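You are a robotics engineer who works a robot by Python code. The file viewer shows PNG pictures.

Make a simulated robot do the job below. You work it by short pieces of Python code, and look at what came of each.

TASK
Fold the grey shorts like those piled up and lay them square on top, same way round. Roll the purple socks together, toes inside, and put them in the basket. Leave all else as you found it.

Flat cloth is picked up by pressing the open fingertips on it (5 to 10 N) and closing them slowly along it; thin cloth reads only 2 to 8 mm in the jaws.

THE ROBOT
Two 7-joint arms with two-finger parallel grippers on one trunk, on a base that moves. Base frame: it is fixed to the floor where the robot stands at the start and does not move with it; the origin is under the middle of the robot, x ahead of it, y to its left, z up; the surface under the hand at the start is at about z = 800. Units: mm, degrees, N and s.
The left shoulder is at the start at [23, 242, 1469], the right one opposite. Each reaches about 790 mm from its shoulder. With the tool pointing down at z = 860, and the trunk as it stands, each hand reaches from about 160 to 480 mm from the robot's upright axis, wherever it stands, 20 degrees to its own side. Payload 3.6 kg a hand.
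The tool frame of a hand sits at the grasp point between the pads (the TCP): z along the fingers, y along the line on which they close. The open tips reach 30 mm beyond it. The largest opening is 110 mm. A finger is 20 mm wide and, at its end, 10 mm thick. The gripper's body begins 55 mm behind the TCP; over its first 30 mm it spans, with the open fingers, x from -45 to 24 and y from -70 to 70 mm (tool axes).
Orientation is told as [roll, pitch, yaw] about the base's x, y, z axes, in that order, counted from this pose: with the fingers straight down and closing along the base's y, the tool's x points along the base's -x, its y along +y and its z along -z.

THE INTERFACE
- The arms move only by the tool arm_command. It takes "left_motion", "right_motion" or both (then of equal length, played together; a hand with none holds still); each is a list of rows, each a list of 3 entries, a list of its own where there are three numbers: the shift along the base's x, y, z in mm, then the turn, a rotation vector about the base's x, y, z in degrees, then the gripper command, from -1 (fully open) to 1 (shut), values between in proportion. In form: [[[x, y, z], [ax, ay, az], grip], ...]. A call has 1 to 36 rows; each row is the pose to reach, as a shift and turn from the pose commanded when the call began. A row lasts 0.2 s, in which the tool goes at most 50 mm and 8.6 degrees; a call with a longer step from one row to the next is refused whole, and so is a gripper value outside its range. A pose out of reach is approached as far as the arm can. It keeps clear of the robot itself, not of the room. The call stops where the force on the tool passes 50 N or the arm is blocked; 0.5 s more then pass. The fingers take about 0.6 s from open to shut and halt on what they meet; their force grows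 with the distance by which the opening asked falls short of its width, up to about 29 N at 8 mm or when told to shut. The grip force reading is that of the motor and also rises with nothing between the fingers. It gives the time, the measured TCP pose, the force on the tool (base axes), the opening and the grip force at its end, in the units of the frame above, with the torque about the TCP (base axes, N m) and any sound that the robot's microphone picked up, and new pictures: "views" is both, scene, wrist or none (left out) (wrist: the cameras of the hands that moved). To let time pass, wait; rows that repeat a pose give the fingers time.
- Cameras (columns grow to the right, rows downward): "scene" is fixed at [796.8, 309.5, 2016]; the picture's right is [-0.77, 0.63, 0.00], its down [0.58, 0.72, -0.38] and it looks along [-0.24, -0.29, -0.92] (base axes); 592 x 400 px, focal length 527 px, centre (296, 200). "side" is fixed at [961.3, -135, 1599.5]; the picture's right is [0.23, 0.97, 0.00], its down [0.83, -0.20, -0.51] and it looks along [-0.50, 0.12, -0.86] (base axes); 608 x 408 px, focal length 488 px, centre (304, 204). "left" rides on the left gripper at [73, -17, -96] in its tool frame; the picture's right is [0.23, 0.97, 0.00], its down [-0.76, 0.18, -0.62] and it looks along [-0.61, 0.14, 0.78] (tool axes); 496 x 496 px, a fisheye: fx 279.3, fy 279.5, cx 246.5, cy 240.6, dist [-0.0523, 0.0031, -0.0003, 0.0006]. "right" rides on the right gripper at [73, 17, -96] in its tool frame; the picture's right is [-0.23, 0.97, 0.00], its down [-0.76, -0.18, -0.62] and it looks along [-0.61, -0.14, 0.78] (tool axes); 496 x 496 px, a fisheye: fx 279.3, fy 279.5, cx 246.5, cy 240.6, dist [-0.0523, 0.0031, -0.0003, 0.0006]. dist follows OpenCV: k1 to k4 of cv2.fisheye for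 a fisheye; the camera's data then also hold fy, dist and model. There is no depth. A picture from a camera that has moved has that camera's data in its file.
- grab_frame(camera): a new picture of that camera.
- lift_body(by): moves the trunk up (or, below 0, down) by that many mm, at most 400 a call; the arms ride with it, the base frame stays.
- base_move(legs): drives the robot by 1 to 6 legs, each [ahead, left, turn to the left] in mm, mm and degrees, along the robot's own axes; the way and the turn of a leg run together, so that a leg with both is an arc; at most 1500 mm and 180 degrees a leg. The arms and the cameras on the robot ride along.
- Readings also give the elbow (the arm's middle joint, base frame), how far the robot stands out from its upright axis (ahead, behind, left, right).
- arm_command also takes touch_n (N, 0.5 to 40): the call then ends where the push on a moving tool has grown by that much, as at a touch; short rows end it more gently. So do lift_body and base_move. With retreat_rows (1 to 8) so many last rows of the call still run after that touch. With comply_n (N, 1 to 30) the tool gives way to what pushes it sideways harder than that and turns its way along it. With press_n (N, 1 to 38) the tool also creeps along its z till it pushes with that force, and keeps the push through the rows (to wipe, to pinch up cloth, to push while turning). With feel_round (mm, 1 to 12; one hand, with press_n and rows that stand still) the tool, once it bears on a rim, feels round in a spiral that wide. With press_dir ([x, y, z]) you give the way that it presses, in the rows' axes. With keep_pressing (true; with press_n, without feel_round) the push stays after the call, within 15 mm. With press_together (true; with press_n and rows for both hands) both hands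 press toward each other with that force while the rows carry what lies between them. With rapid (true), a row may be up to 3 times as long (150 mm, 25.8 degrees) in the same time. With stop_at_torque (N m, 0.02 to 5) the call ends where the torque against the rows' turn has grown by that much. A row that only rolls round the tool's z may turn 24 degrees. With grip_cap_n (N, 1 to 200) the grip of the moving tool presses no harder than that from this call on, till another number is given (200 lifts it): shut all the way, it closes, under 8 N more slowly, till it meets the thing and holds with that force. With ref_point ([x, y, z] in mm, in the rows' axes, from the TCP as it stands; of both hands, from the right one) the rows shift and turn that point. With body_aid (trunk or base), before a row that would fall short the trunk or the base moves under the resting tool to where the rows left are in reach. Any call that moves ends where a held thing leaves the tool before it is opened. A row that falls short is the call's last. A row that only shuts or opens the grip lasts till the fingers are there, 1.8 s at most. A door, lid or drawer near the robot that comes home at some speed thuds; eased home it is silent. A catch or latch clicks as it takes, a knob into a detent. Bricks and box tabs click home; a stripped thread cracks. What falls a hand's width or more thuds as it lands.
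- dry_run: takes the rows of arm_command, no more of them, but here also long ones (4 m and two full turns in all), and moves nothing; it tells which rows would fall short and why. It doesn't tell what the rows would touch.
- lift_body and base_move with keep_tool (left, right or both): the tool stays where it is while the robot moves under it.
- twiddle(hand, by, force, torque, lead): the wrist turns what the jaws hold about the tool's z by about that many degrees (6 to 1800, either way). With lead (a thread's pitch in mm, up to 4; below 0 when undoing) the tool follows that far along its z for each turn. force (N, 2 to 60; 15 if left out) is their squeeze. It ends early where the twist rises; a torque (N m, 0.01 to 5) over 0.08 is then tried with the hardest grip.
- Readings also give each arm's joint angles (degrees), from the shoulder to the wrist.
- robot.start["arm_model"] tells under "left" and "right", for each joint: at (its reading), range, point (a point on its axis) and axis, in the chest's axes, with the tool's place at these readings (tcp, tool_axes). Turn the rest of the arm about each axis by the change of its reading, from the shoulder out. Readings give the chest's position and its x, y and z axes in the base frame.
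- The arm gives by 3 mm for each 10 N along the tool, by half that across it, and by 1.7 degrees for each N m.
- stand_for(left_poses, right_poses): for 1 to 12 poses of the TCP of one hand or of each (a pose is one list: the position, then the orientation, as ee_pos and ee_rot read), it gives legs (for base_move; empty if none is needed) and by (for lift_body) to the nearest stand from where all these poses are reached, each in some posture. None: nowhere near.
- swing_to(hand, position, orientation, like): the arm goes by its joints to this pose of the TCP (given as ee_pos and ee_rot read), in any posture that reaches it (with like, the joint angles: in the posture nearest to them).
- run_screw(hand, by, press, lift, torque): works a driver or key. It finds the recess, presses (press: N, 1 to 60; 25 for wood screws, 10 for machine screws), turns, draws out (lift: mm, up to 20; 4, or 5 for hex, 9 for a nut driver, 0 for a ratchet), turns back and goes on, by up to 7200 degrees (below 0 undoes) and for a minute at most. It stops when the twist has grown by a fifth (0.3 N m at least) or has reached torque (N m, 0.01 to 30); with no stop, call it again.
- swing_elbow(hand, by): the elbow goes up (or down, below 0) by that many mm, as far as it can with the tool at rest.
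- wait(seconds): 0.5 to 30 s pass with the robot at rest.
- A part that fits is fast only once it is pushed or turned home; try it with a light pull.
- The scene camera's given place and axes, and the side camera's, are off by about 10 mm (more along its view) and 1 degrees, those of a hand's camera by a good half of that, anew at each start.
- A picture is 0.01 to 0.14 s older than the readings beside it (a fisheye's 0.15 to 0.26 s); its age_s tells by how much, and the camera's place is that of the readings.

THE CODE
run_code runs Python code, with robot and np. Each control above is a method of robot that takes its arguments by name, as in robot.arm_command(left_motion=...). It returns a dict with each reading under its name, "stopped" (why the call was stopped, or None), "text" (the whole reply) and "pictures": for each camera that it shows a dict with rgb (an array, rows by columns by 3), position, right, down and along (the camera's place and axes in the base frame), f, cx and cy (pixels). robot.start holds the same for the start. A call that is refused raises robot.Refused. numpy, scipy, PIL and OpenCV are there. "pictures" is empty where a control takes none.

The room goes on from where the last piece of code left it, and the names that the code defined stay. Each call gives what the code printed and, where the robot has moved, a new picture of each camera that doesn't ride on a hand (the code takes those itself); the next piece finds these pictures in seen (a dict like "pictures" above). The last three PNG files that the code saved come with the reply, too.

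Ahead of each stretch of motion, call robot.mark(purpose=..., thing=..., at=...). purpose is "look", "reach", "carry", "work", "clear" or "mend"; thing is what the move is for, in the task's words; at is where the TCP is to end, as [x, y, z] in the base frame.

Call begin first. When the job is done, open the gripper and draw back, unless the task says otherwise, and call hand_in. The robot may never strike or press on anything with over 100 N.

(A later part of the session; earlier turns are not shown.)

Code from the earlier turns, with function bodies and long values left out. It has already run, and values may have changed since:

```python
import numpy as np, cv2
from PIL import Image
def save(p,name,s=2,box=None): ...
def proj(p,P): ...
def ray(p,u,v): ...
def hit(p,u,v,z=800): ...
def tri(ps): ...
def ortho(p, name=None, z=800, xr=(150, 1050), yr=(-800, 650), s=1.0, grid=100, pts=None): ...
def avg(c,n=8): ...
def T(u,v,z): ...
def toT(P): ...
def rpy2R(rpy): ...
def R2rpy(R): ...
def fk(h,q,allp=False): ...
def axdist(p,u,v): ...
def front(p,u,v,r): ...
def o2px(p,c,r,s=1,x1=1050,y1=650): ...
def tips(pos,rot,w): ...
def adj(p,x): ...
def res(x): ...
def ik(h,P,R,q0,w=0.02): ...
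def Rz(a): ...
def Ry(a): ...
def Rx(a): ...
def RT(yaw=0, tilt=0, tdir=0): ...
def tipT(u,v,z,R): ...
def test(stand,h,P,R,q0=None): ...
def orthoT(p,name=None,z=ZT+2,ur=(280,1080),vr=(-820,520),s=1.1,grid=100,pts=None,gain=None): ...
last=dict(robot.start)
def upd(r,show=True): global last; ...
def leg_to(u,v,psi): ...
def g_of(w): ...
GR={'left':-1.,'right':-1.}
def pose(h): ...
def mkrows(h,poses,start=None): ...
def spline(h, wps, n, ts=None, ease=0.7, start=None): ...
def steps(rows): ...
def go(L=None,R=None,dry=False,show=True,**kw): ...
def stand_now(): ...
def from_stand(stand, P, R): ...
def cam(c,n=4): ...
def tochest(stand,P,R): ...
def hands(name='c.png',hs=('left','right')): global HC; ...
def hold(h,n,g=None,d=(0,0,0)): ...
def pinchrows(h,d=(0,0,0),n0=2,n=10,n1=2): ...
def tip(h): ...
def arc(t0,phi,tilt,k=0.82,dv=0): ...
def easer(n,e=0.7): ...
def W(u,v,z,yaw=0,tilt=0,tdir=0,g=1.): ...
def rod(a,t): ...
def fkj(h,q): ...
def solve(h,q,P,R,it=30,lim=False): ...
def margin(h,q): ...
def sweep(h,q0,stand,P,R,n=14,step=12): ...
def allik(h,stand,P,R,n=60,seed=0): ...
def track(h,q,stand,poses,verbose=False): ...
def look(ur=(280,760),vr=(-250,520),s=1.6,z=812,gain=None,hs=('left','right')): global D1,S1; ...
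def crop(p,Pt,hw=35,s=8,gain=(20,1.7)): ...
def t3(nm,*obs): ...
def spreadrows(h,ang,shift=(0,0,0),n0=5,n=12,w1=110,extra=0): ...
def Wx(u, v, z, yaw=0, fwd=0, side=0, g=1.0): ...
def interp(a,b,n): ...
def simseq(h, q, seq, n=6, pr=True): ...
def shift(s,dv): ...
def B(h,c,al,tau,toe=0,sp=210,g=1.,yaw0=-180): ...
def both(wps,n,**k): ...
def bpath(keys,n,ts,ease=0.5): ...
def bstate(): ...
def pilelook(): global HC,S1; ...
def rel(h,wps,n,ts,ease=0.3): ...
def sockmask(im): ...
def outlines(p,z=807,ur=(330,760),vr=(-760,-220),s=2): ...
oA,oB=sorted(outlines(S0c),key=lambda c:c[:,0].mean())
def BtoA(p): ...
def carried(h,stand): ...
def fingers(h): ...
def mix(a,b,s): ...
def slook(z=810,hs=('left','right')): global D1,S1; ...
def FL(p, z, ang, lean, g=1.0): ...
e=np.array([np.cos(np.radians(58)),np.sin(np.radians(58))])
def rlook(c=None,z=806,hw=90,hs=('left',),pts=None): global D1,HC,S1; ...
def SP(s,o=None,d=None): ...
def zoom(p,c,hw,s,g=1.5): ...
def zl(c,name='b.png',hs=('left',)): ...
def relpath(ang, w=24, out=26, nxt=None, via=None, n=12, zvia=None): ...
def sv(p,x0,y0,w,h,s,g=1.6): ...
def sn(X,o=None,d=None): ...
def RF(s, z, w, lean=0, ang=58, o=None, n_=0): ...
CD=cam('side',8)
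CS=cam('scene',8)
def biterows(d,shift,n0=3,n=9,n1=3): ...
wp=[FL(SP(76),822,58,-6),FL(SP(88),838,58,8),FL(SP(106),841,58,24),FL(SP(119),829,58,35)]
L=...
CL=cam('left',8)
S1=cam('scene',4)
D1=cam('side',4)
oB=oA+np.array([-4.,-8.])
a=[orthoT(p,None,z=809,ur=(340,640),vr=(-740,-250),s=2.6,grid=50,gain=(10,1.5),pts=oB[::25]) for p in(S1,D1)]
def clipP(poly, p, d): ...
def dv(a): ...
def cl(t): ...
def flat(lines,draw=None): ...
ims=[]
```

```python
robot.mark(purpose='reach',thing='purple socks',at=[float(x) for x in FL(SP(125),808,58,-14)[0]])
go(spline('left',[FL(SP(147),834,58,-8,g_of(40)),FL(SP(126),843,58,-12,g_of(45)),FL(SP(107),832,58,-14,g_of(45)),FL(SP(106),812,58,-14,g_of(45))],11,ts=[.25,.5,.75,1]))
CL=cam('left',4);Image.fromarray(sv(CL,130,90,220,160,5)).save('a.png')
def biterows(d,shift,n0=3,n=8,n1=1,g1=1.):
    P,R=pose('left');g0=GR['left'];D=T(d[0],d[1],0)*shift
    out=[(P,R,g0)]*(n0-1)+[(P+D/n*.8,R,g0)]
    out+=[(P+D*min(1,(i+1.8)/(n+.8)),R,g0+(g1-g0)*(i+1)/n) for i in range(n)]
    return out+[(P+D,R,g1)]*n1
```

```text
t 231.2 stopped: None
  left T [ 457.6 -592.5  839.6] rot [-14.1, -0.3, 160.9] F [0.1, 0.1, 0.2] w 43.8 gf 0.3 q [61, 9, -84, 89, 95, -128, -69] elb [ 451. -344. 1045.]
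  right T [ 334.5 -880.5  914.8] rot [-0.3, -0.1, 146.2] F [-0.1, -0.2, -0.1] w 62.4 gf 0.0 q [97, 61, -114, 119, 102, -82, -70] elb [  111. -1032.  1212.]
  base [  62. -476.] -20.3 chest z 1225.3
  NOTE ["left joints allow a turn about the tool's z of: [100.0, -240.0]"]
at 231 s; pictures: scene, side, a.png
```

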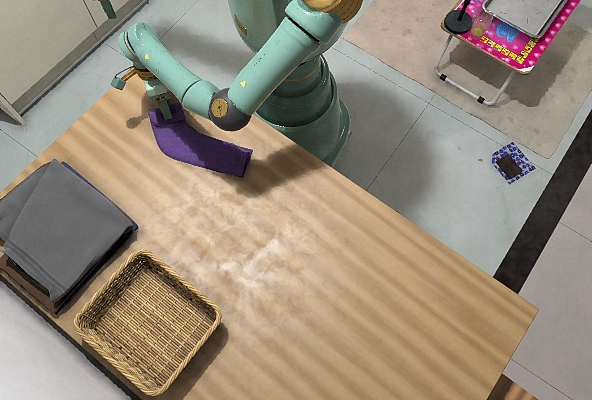

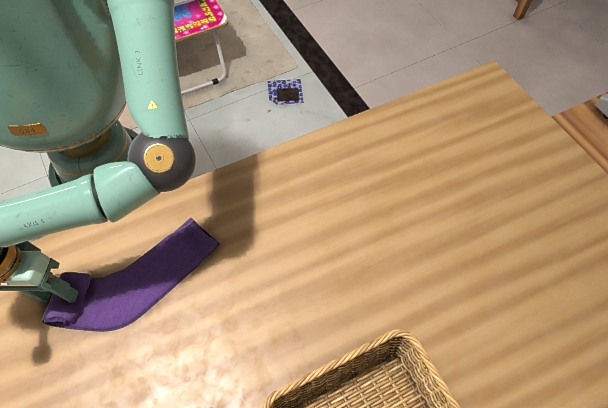

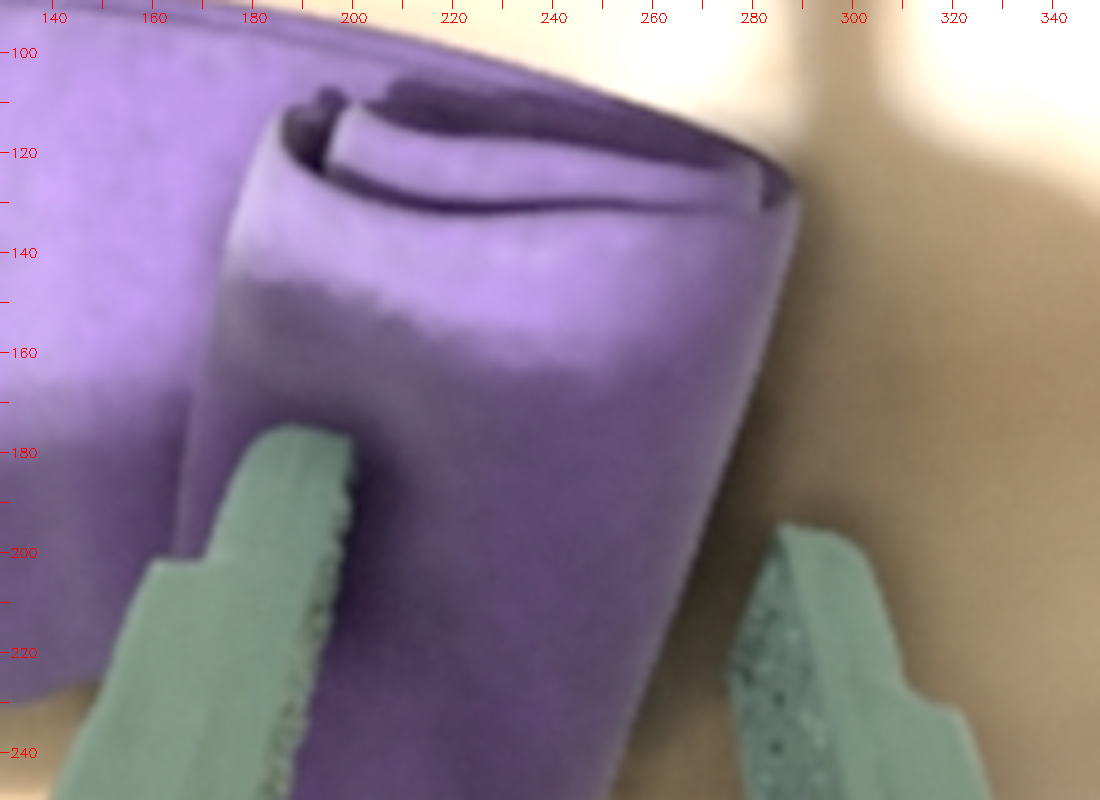

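```python
print('nose',[sn(toT(hit(CL,*a,812))) for a in[(289,128),(272,190),(253,245)]])
print('front',[sn(toT(hit(CL,*a,818))) for a in[(184,115),(171,155),(165,198)]])
go(biterows(e,17),press_n=5,press_dir=[0,0,-1])
print(sn(tip('left')));zl((*SP(125),815),hs=('left','right'))
```

```text
nose [array([ 97.,  44., 812.]), array([ 96.,  11., 812.]), array([ 97., -25., 812.])]
front [array([145.,  39., 818.]), array([149.,  17., 818.]), array([150.,  -9., 818.])]
t 234.3 stopped: None
  left T [ 466.5 -578.8  838. ] rot [-13.9, -0.1, 160.9] F [-0.8, -0.9, 5.7] w 8.3 gf 27.6 q [61, 12, -83, 90, 94, -127, -71] elb [ 454. -328. 1044.]
  right T [ 334.2 -880.5  914.9] rot [-0.4, -0.1, 146.2] F [-0.1, -0.1, -0.1] w 62.4 gf 0.1 q [97, 61, -114, 119, 102, -82, -70] elb [  111. -1032.  1212.]
  base [  62. -476.] -20.3 chest z 1225.3
  NOTE ["left joints allow a turn about the tool's z of: [100.0, -240.0]"]
[122.   0. 809.]
at 235 s; pictures: scene, side, b.png
```

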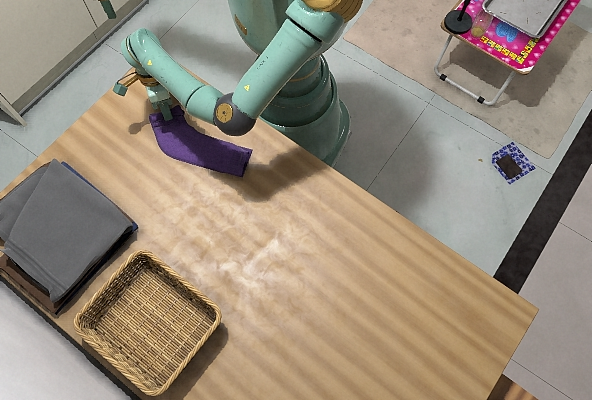

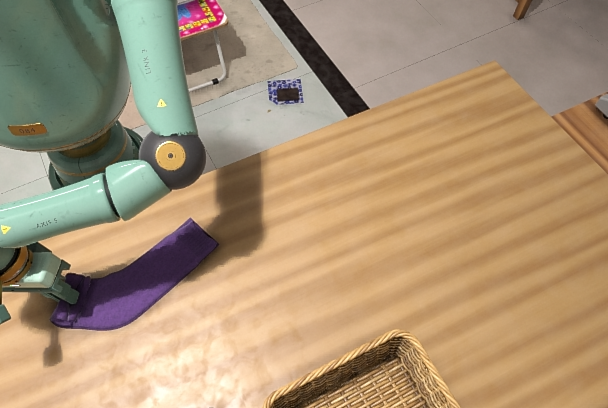

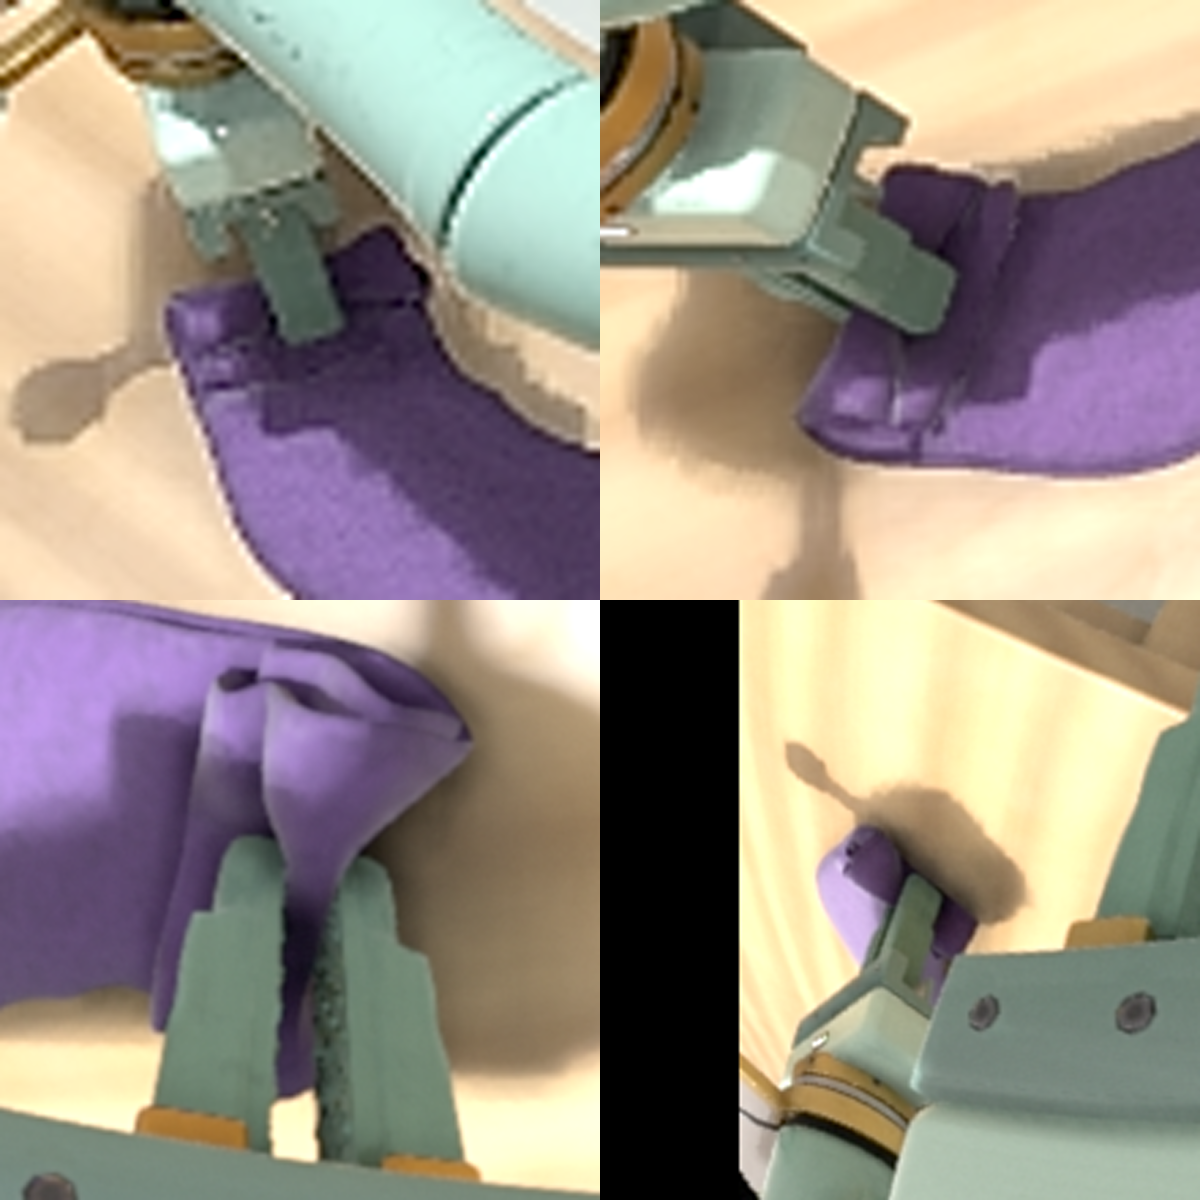

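```python
p0=tip('left')[:2];d3=dv(69)
wp=[FL(p0+3*d3,825,59,-8),FL(p0+15*d3,841,65,7),FL(p0+33*d3,844,74,23),FL(p0+48*d3,832,80,35)]
L=spline('left',wp,12,ts=[.2,.47,.74,1],ease=.5)
go(L,dry=True)
robot.mark(purpose='work',thing='purple socks',at=[float(x) for x in wp[-1][0]])
go(L)
print(tip('left'));zl((*SP(165),815),hs=('left','right'))
CL=cam('left',4);Image.fromarray(sv(CL,150,90,200,160,6)).save('a.png')
```

```text
{'left_motion': (np.float64(10.3), np.float64(7.3))} every row is in reach
t 238.7 stopped: None
  left T [ 490.6 -511.   854.9] rot [34.7, -0.1, -177.1] F [0.1, -0.3, 0.6] w 8.3 gf 26.7 q [33, 41, -49, 110, 87, -77, -102] elb [ 389. -142. 1007.]
  right T [ 334.6 -880.4  914.8] rot [-0.3, -0.1, 146.2] F [-0.1, -0.1, 0.0] w 62.4 gf 0.1 q [97, 61, -114, 119, 102, -82, -70] elb [  111. -1032.  1212.]
  base [  62. -476.] -20.3 chest z 1224.3
  NOTE ["left joints allow a turn about the tool's z of: [70.0, -270.0]"]
[ 487.48471535 -527.78277662  830.23571633]
at 239 s; pictures: scene, side, b.png, a.png
```

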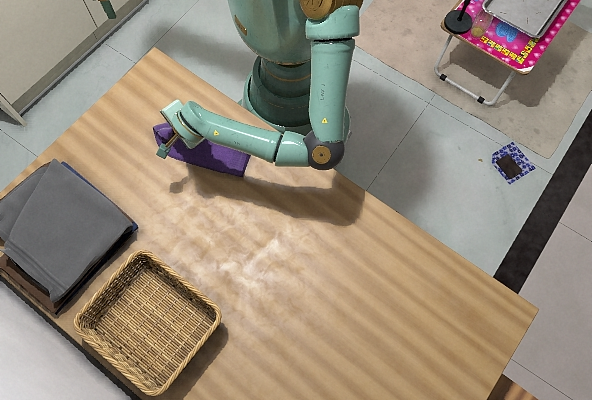

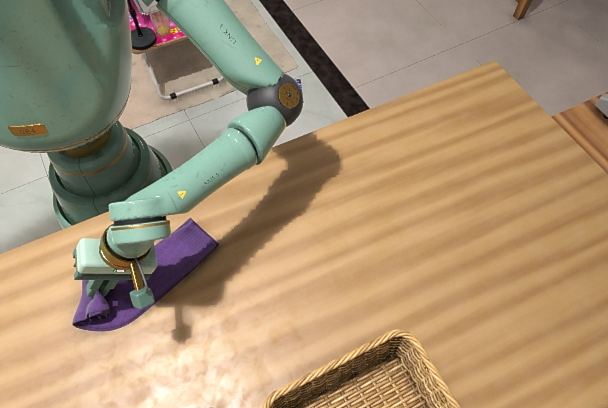

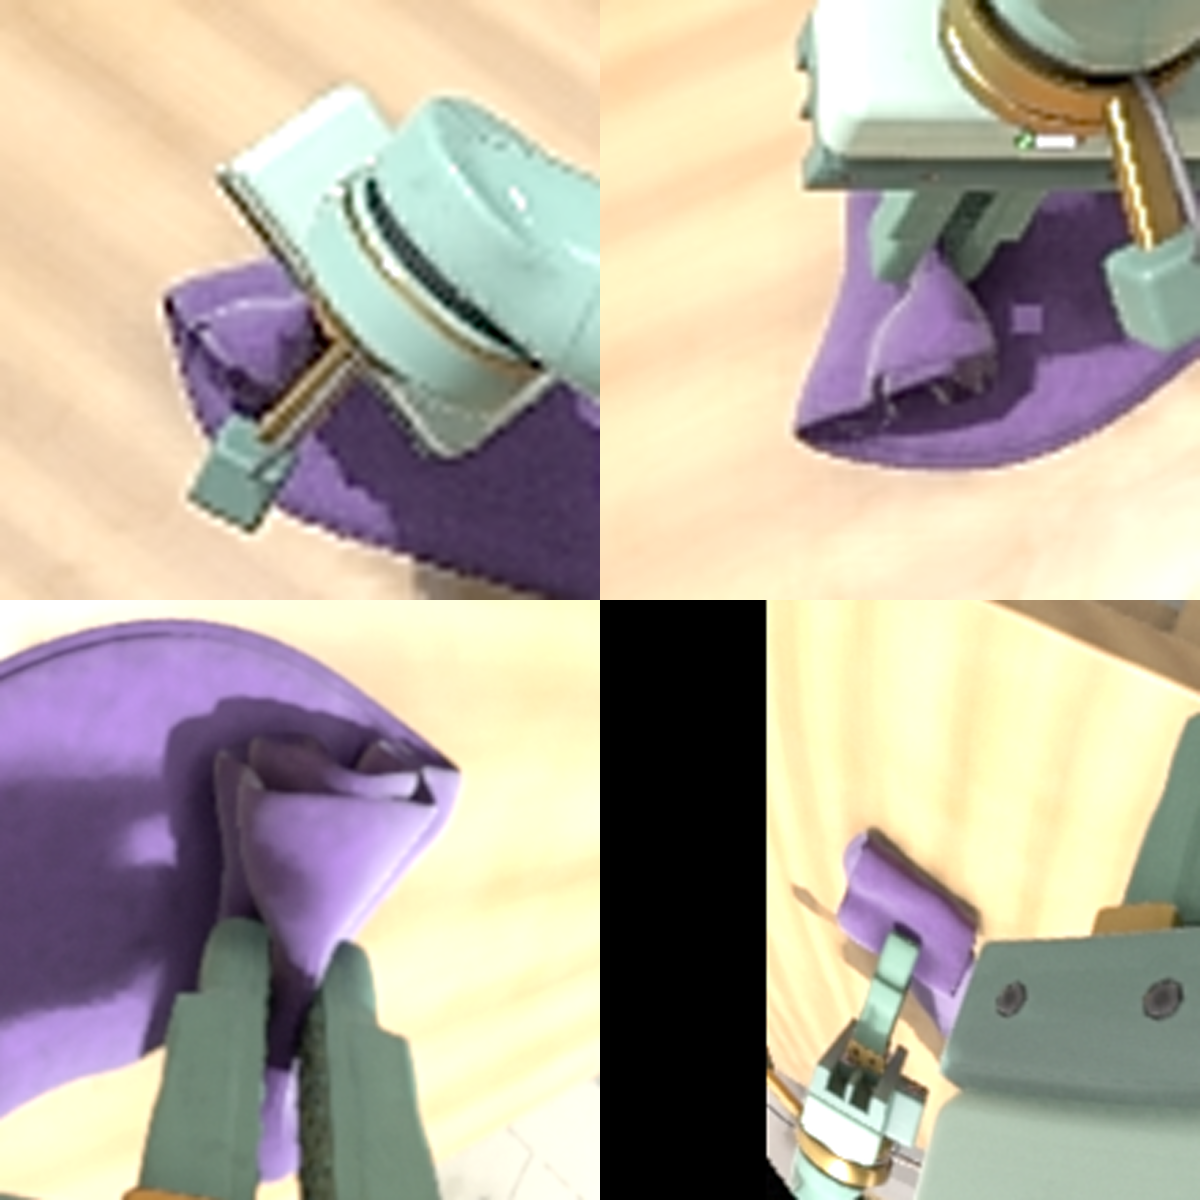

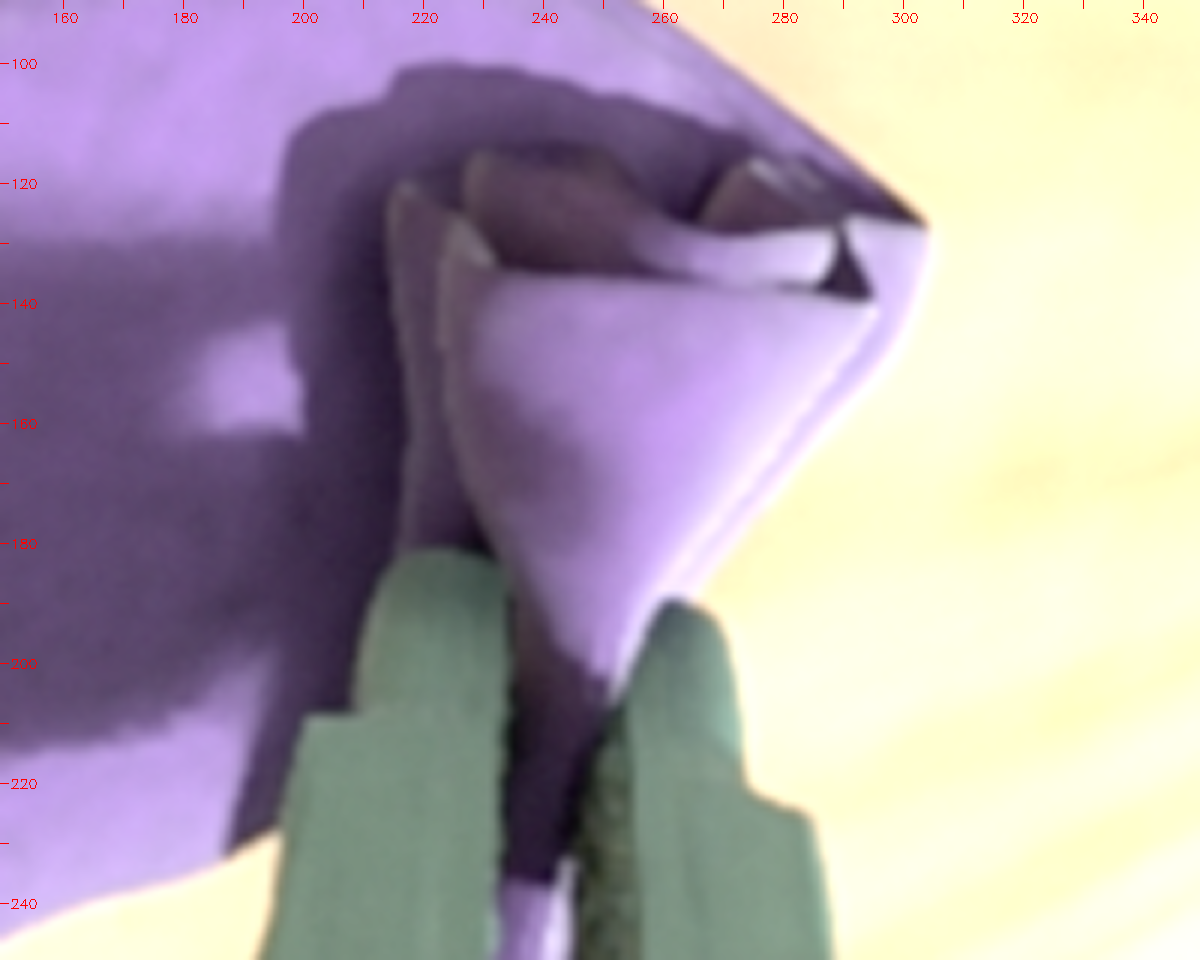

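```python
p0=tip('left')[:2]
L=[RF(s,z,w,l,ang=80,o=p0) for s,z,w,l in[(-2,832,13,32),(-1,832,19,26),(1,832,25,19),(4,832,30,12),(7,831,34,5),(10,828,36,-1),(12,824,36,-5),(12,819,36,-6)]]
go(L)
print(tip('left'));zl((*SP(175),815),hs=('left','right'))
def ov(c,hw=80,z=814,name='a.png'):
    global CL,CS,CD
    CS=cam('scene',4);CD=cam('side',4);CL=cam('left',4)
    ur=(int(round(c[0]-hw,-1)),int(round(c[0]-hw,-1))+2*hw);vr=(int(round(c[1]-hw,-1)),int(round(c[1]-hw,-1))+2*hw)
    a=[orthoT(p,None,z=z,ur=ur,vr=vr,s=560/(2*hw),grid=20,gain=g,pts=np.array(fingers('left'))) for p,g in((CS,(10,1.7)),(CD,(10,1.7)),(CL,(0,1.8)))]
    Image.fromarray(np.hstack([np.asarray(x) for x in a])).save(name)
    Image.fromarray(sv(CL,150,60,240,200,5)).save('c.png')
ov(p0+10*dv(80))
```

```text
t 241.0 stopped: None
  left T [ 491.9 -500.8  850.9] rot [-6.0, 0.2, -176.9] F [-0.4, -0.7, 1.2] w 34.2 gf 0.2 q [56, 29, -74, 103, 96, -122, -59] elb [ 457. -232. 1044.]
  right T [ 334.4 -880.5  914.8] rot [-0.3, -0.1, 146.2] F [-0.1, 0.0, 0.1] w 62.4 gf 0.3 q [97, 61, -114, 119, 102, -82, -70] elb [  111. -1032.  1212.]
  base [  62. -476.] -20.3 chest z 1224.3
  NOTE ["left joints allow a turn about the tool's z of: [110.0, -230.0]"]
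[ 492.5363702  -497.75059278  821.06452491]
at 241 s; pictures: scene, side, b.png, a.png, c.png
```

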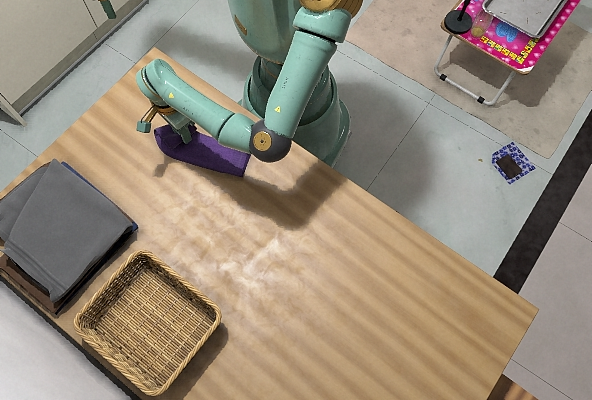

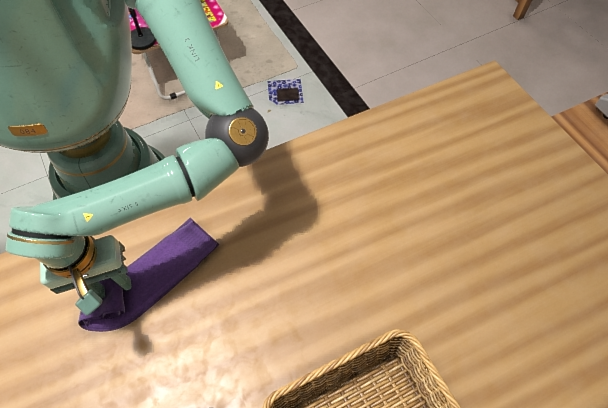

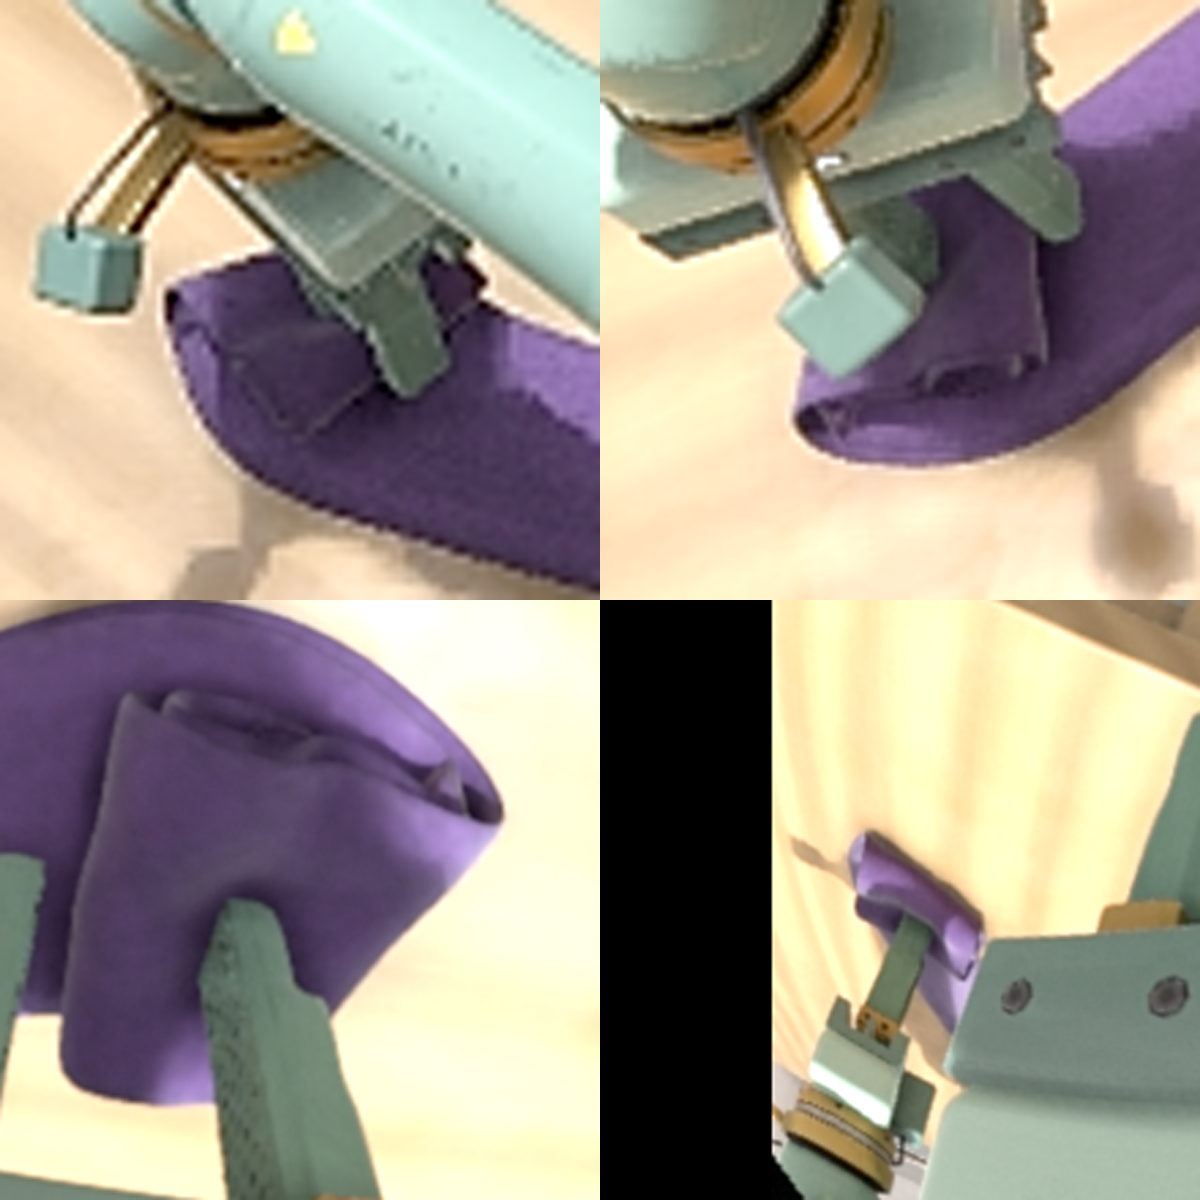

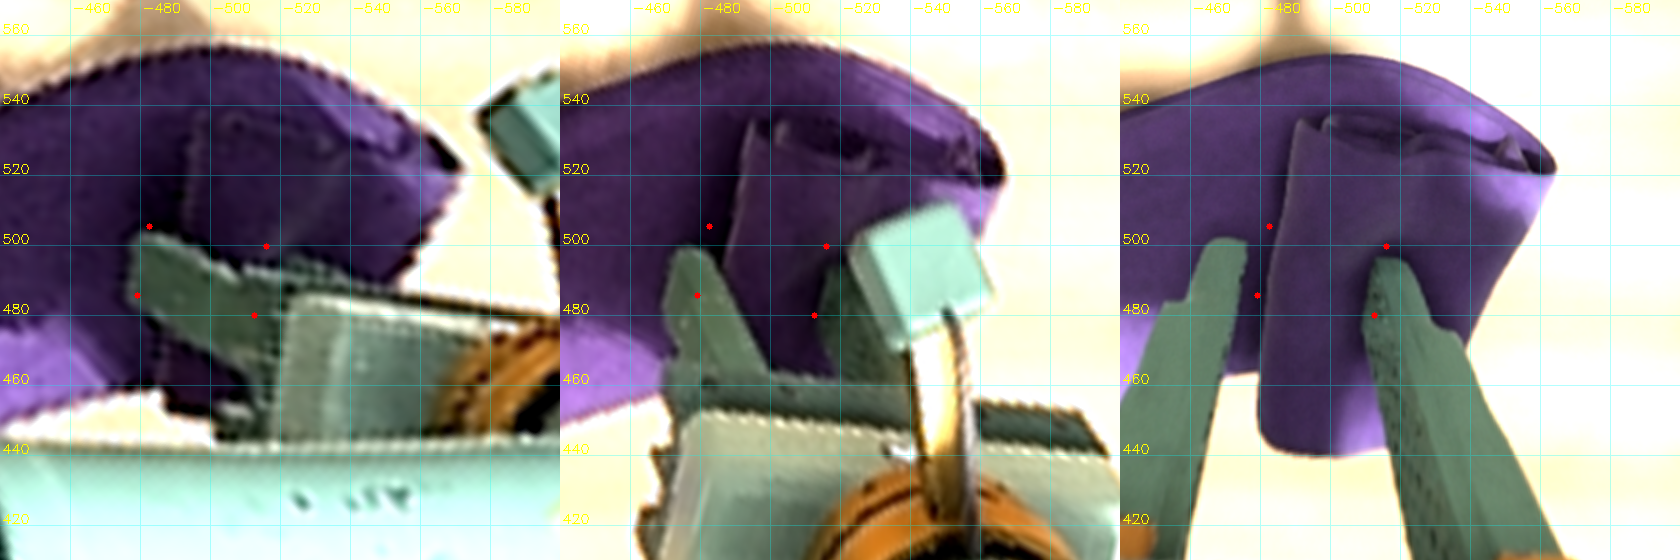

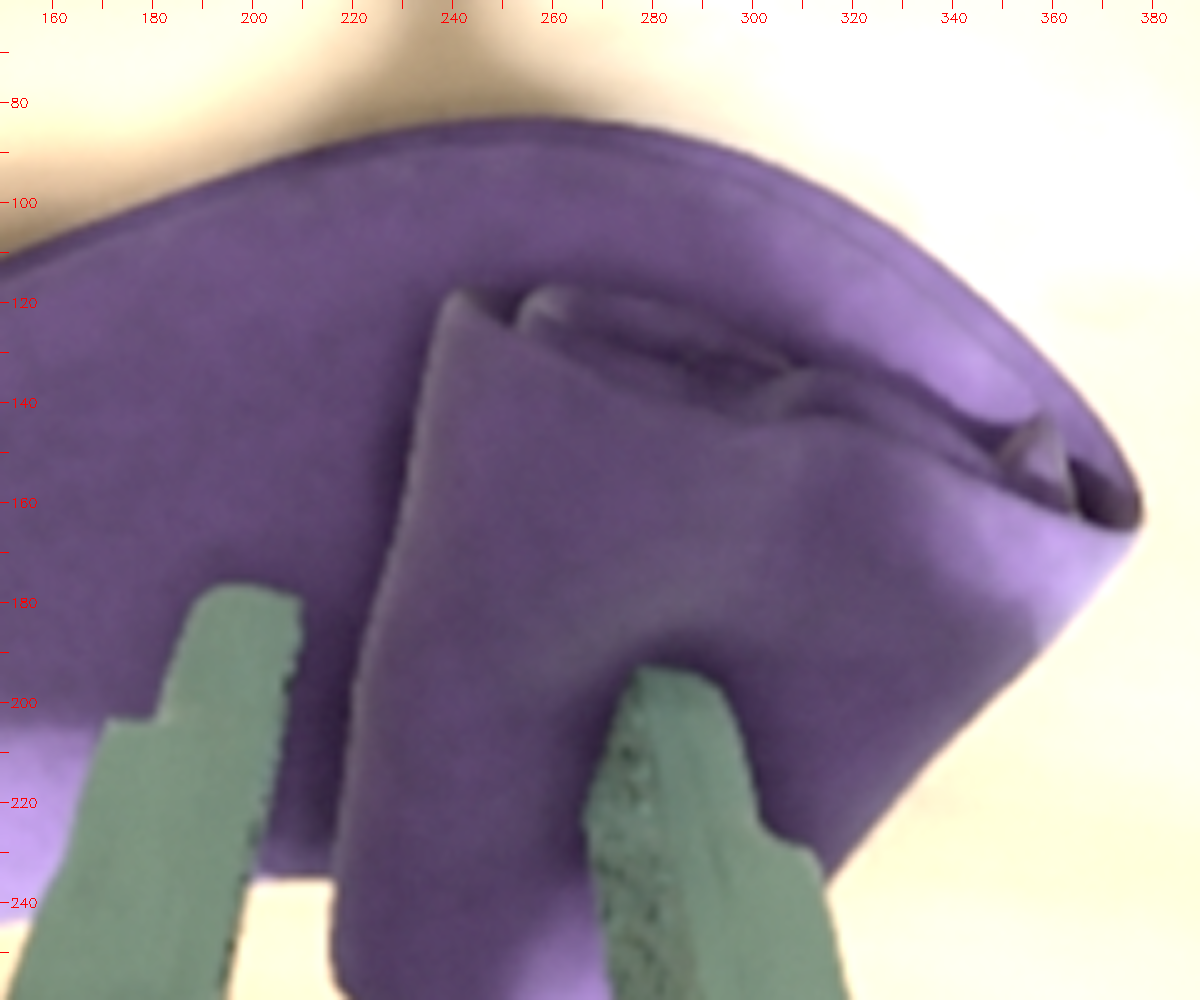

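```python
o=np.array([486.,-550.]);d=dv(68);p0=tip('left')[:2]
robot.mark(purpose='reach',thing='purple socks',at=[float(x) for x in FL(o+23*d,810,68,-16)[0]])
go(spline('left',[FL(p0-3*dv(80),840,79,-8,g_of(41)),FL(o+26*d,849,73,-13,g_of(47)),FL(o+5*d,838,68,-16,g_of(47)),FL(o+4*d,815,68,-16,g_of(47))],11,ts=[.25,.5,.75,1]))
ov(o+25*d);print(tip('left'))
```

```text
t 244.0 stopped: None
  left T [ 484.1 -554.1  843. ] rot [-15.8, -0.2, 171.4] F [0.2, 0.2, 1.0] w 45.4 gf 0.3 q [61, 14, -81, 90, 99, -132, -61] elb [ 459. -313. 1047.]
  right T [ 334.6 -880.4  914.8] rot [-0.3, -0.1, 146.2] F [-0.1, -0.1, 0.0] w 62.4 gf 0.1 q [97, 61, -114, 119, 102, -82, -70] elb [  111. -1032.  1212.]
  base [  62. -476.] -20.3 chest z 1225.6
  NOTE ["left joints allow a turn about the tool's z of: [110.0, -240.0]"]
[ 487.02760781 -546.51637141  814.13363606]
at 244 s; pictures: scene, side, a.png, c.png
```

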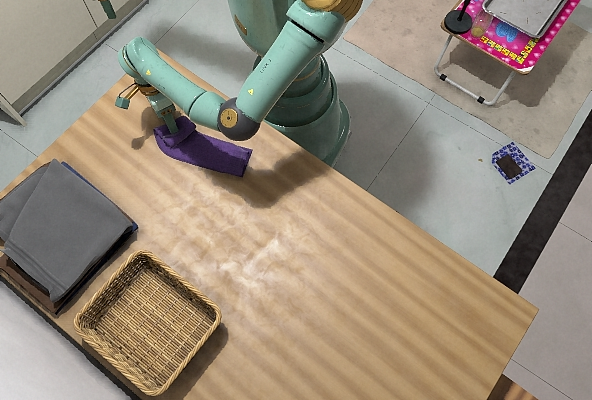

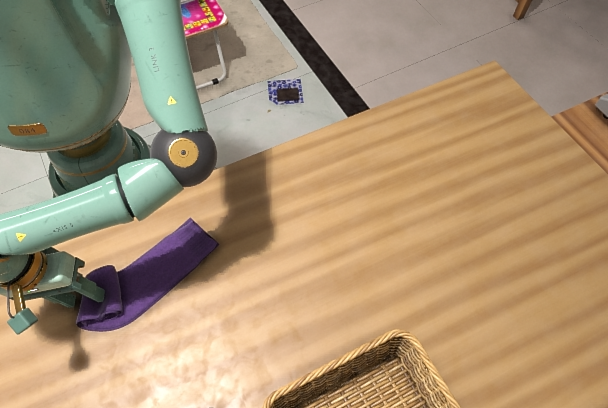

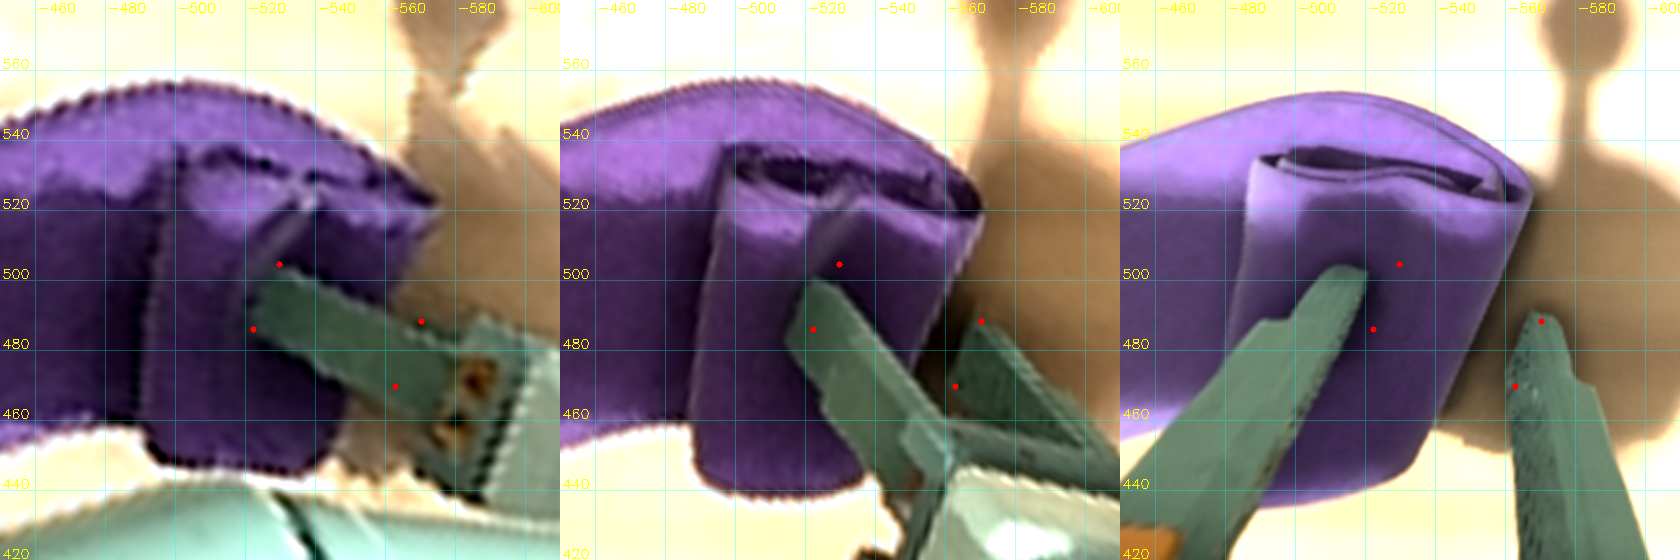

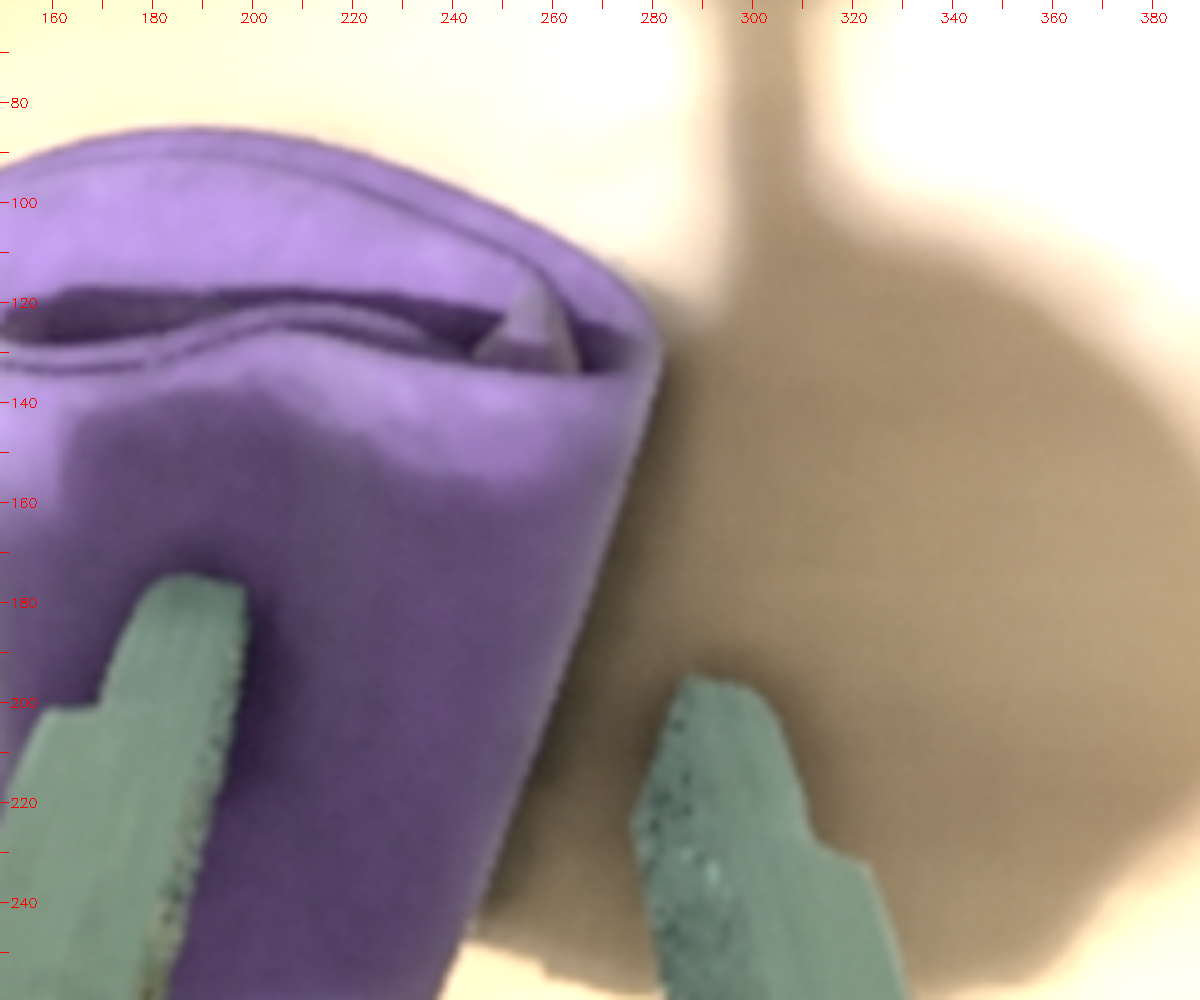

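```python
go(biterows(d,18),press_n=5,press_dir=[0,0,-1])
p0=tip('left')[:2];print(tip('left'))
assert last['left_grip_width']>6
d4=dv(87)
wp=[FL(p0+4*d4,829,70,-9),FL(p0+19*d4,848,82,6),FL(p0+42*d4,851,97,22),FL(p0+60*d4,837,107,35)]
L=spline('left',wp,14,ts=[.2,.47,.74,1],ease=.5)
go(L,dry=True)
simseq('left',last['left_joint angles'],[(stand_now(),(*pose('left'),1.))]+[(stand_now(),w) for w in wp])
ov(o+35*d)
```

```text
t 246.8 stopped: None
  left T [ 491.4 -538.6  839.7] rot [-15.9, -0.2, 171.4] F [-0.8, -1.7, 5.6] w 8.3 gf 7.6 q [60, 17, -81, 92, 98, -130, -63] elb [ 460. -299. 1046.]
  right T [ 334.2 -880.6  914.8] rot [-0.4, -0.1, 146.2] F [-0.2, -0.1, 0.0] w 62.4 gf 0.1 q [97, 61, -114, 119, 102, -82, -70] elb [  111. -1032.  1212.]
  base [  62. -476.] -20.3 chest z 1225.6
  NOTE ["left joints allow a turn about the tool's z of: [110.0, -240.0]"]
[ 494.36033346 -530.92273871  810.84793649]
{'left_motion': (np.float64(10.6), np.float64(7.4))} every row is in reach
    left (42, [67, 23, -85, 98, 99, -117, -66], [480, -272, 1078])
    left (35, [61, 36, -76, 109, 94, -103, -67], [468, -201, 1073])
    left (25, [49, 49, -67, 119, 81, -82, -66], [428, -124, 1065])
    left (21, [35, 57, -61, 123, 62, -58, -67], [384, -75, 1063])
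at 247 s; pictures: scene, side, a.png, c.png
```

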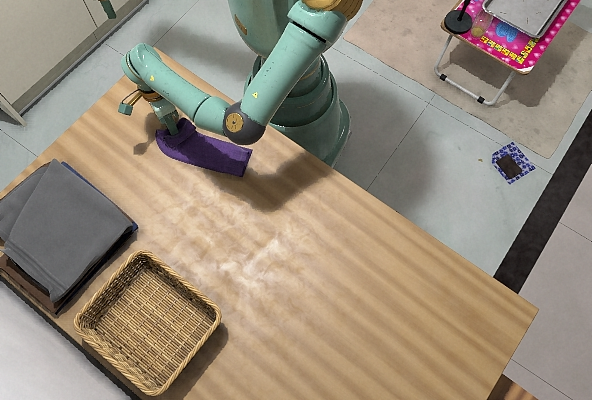

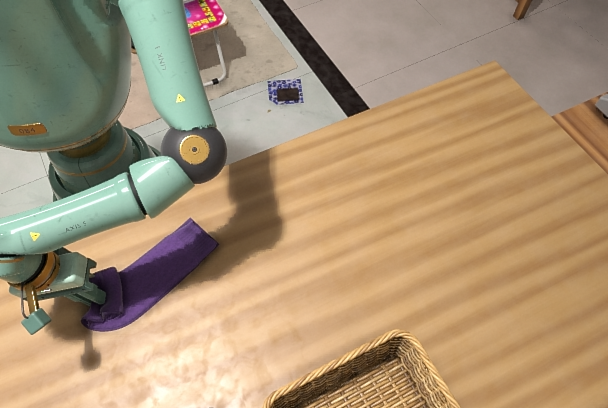

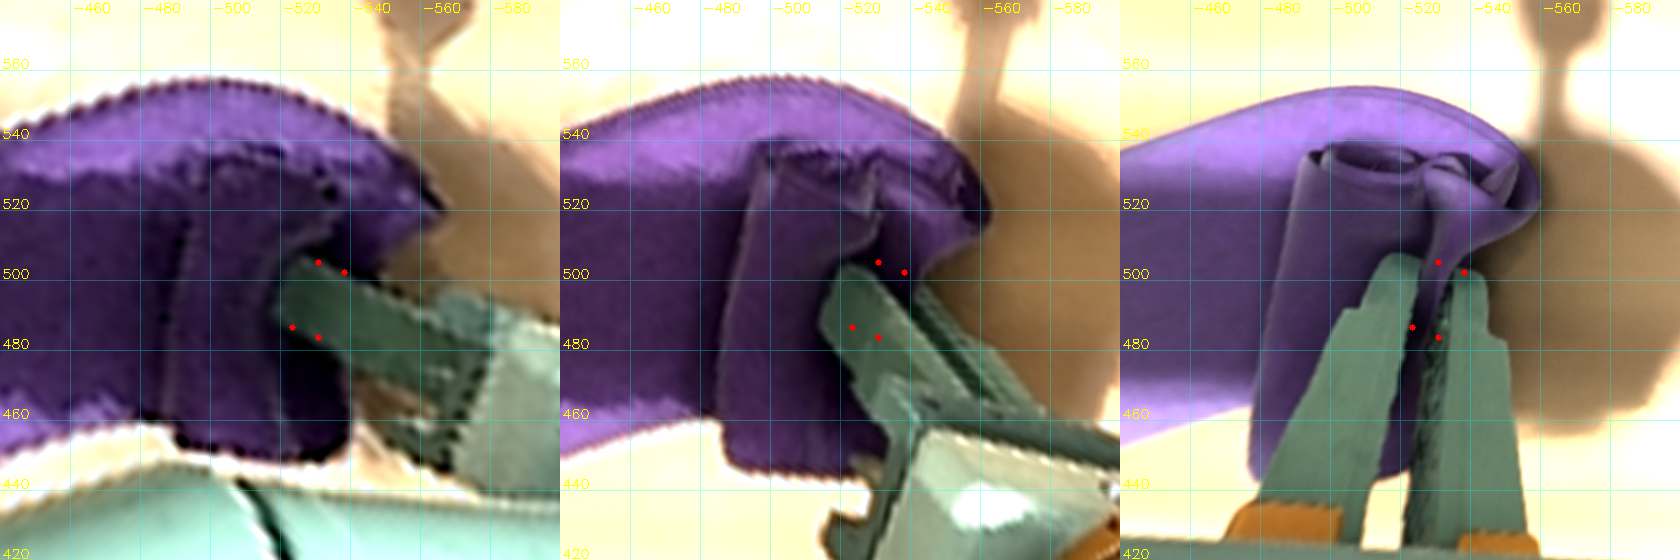

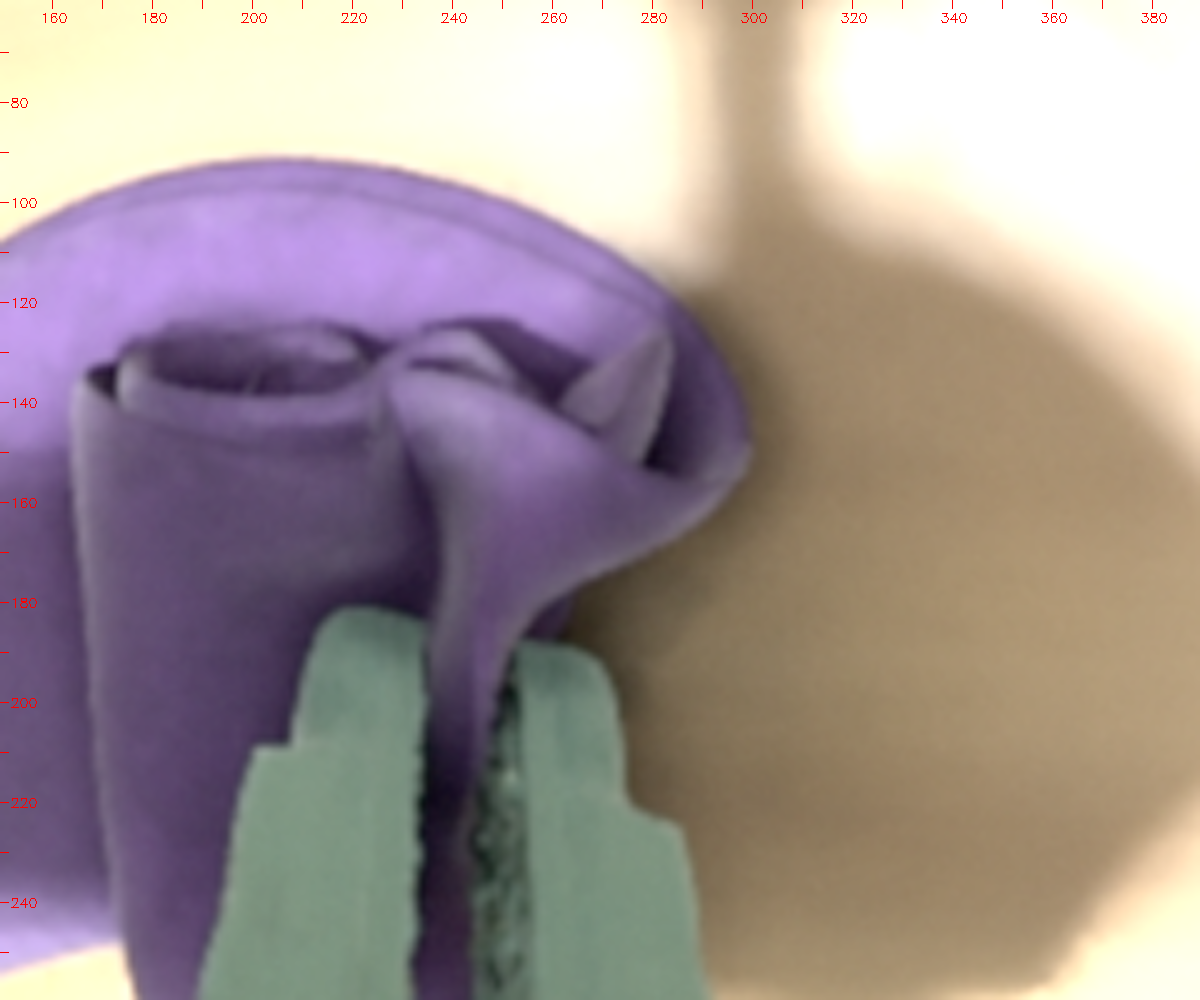

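```python
wp=[FL(p0+4*d4,830,70,-9),FL(p0+20*d4,850,82,6),FL(p0+45*d4,853,97,22),FL(p0+65*d4,838,107,36)]
L=spline('left',wp,14,ts=[.2,.47,.74,1],ease=.5)
robot.mark(purpose='work',thing='purple socks',at=[float(x) for x in wp[-1][0]])
go(L)
print(tip('left'));ov(p0+60*d4,z=818);zl((*(p0+55*d4),820),hs=('left','right'))
```

```text
t 250.8 stopped: None
  left T [ 493.  -447.7  860.1] rot [36.0, 0.0, -150.1] F [-0.3, -0.7, 0.6] w 7.0 gf 3.8 q [21, 54, -45, 123, 65, -63, -74] elb [ 352.  -72. 1033.]
  right T [ 334.5 -880.2  914.9] rot [-0.3, -0.1, 146.2] F [-0.1, -0.1, 0.1] w 62.4 gf 0.1 q [97, 61, -114, 119, 102, -82, -70] elb [  111. -1032.  1212.]
  base [  62. -476.] -20.3 chest z 1224.5
  NOTE ["left joints allow a turn about the tool's z of: [110.0, -270.0]"]
[ 498.0580624  -464.56175507  835.82949017]
at 252 s; pictures: scene, side, a.png, c.png, b.png
```

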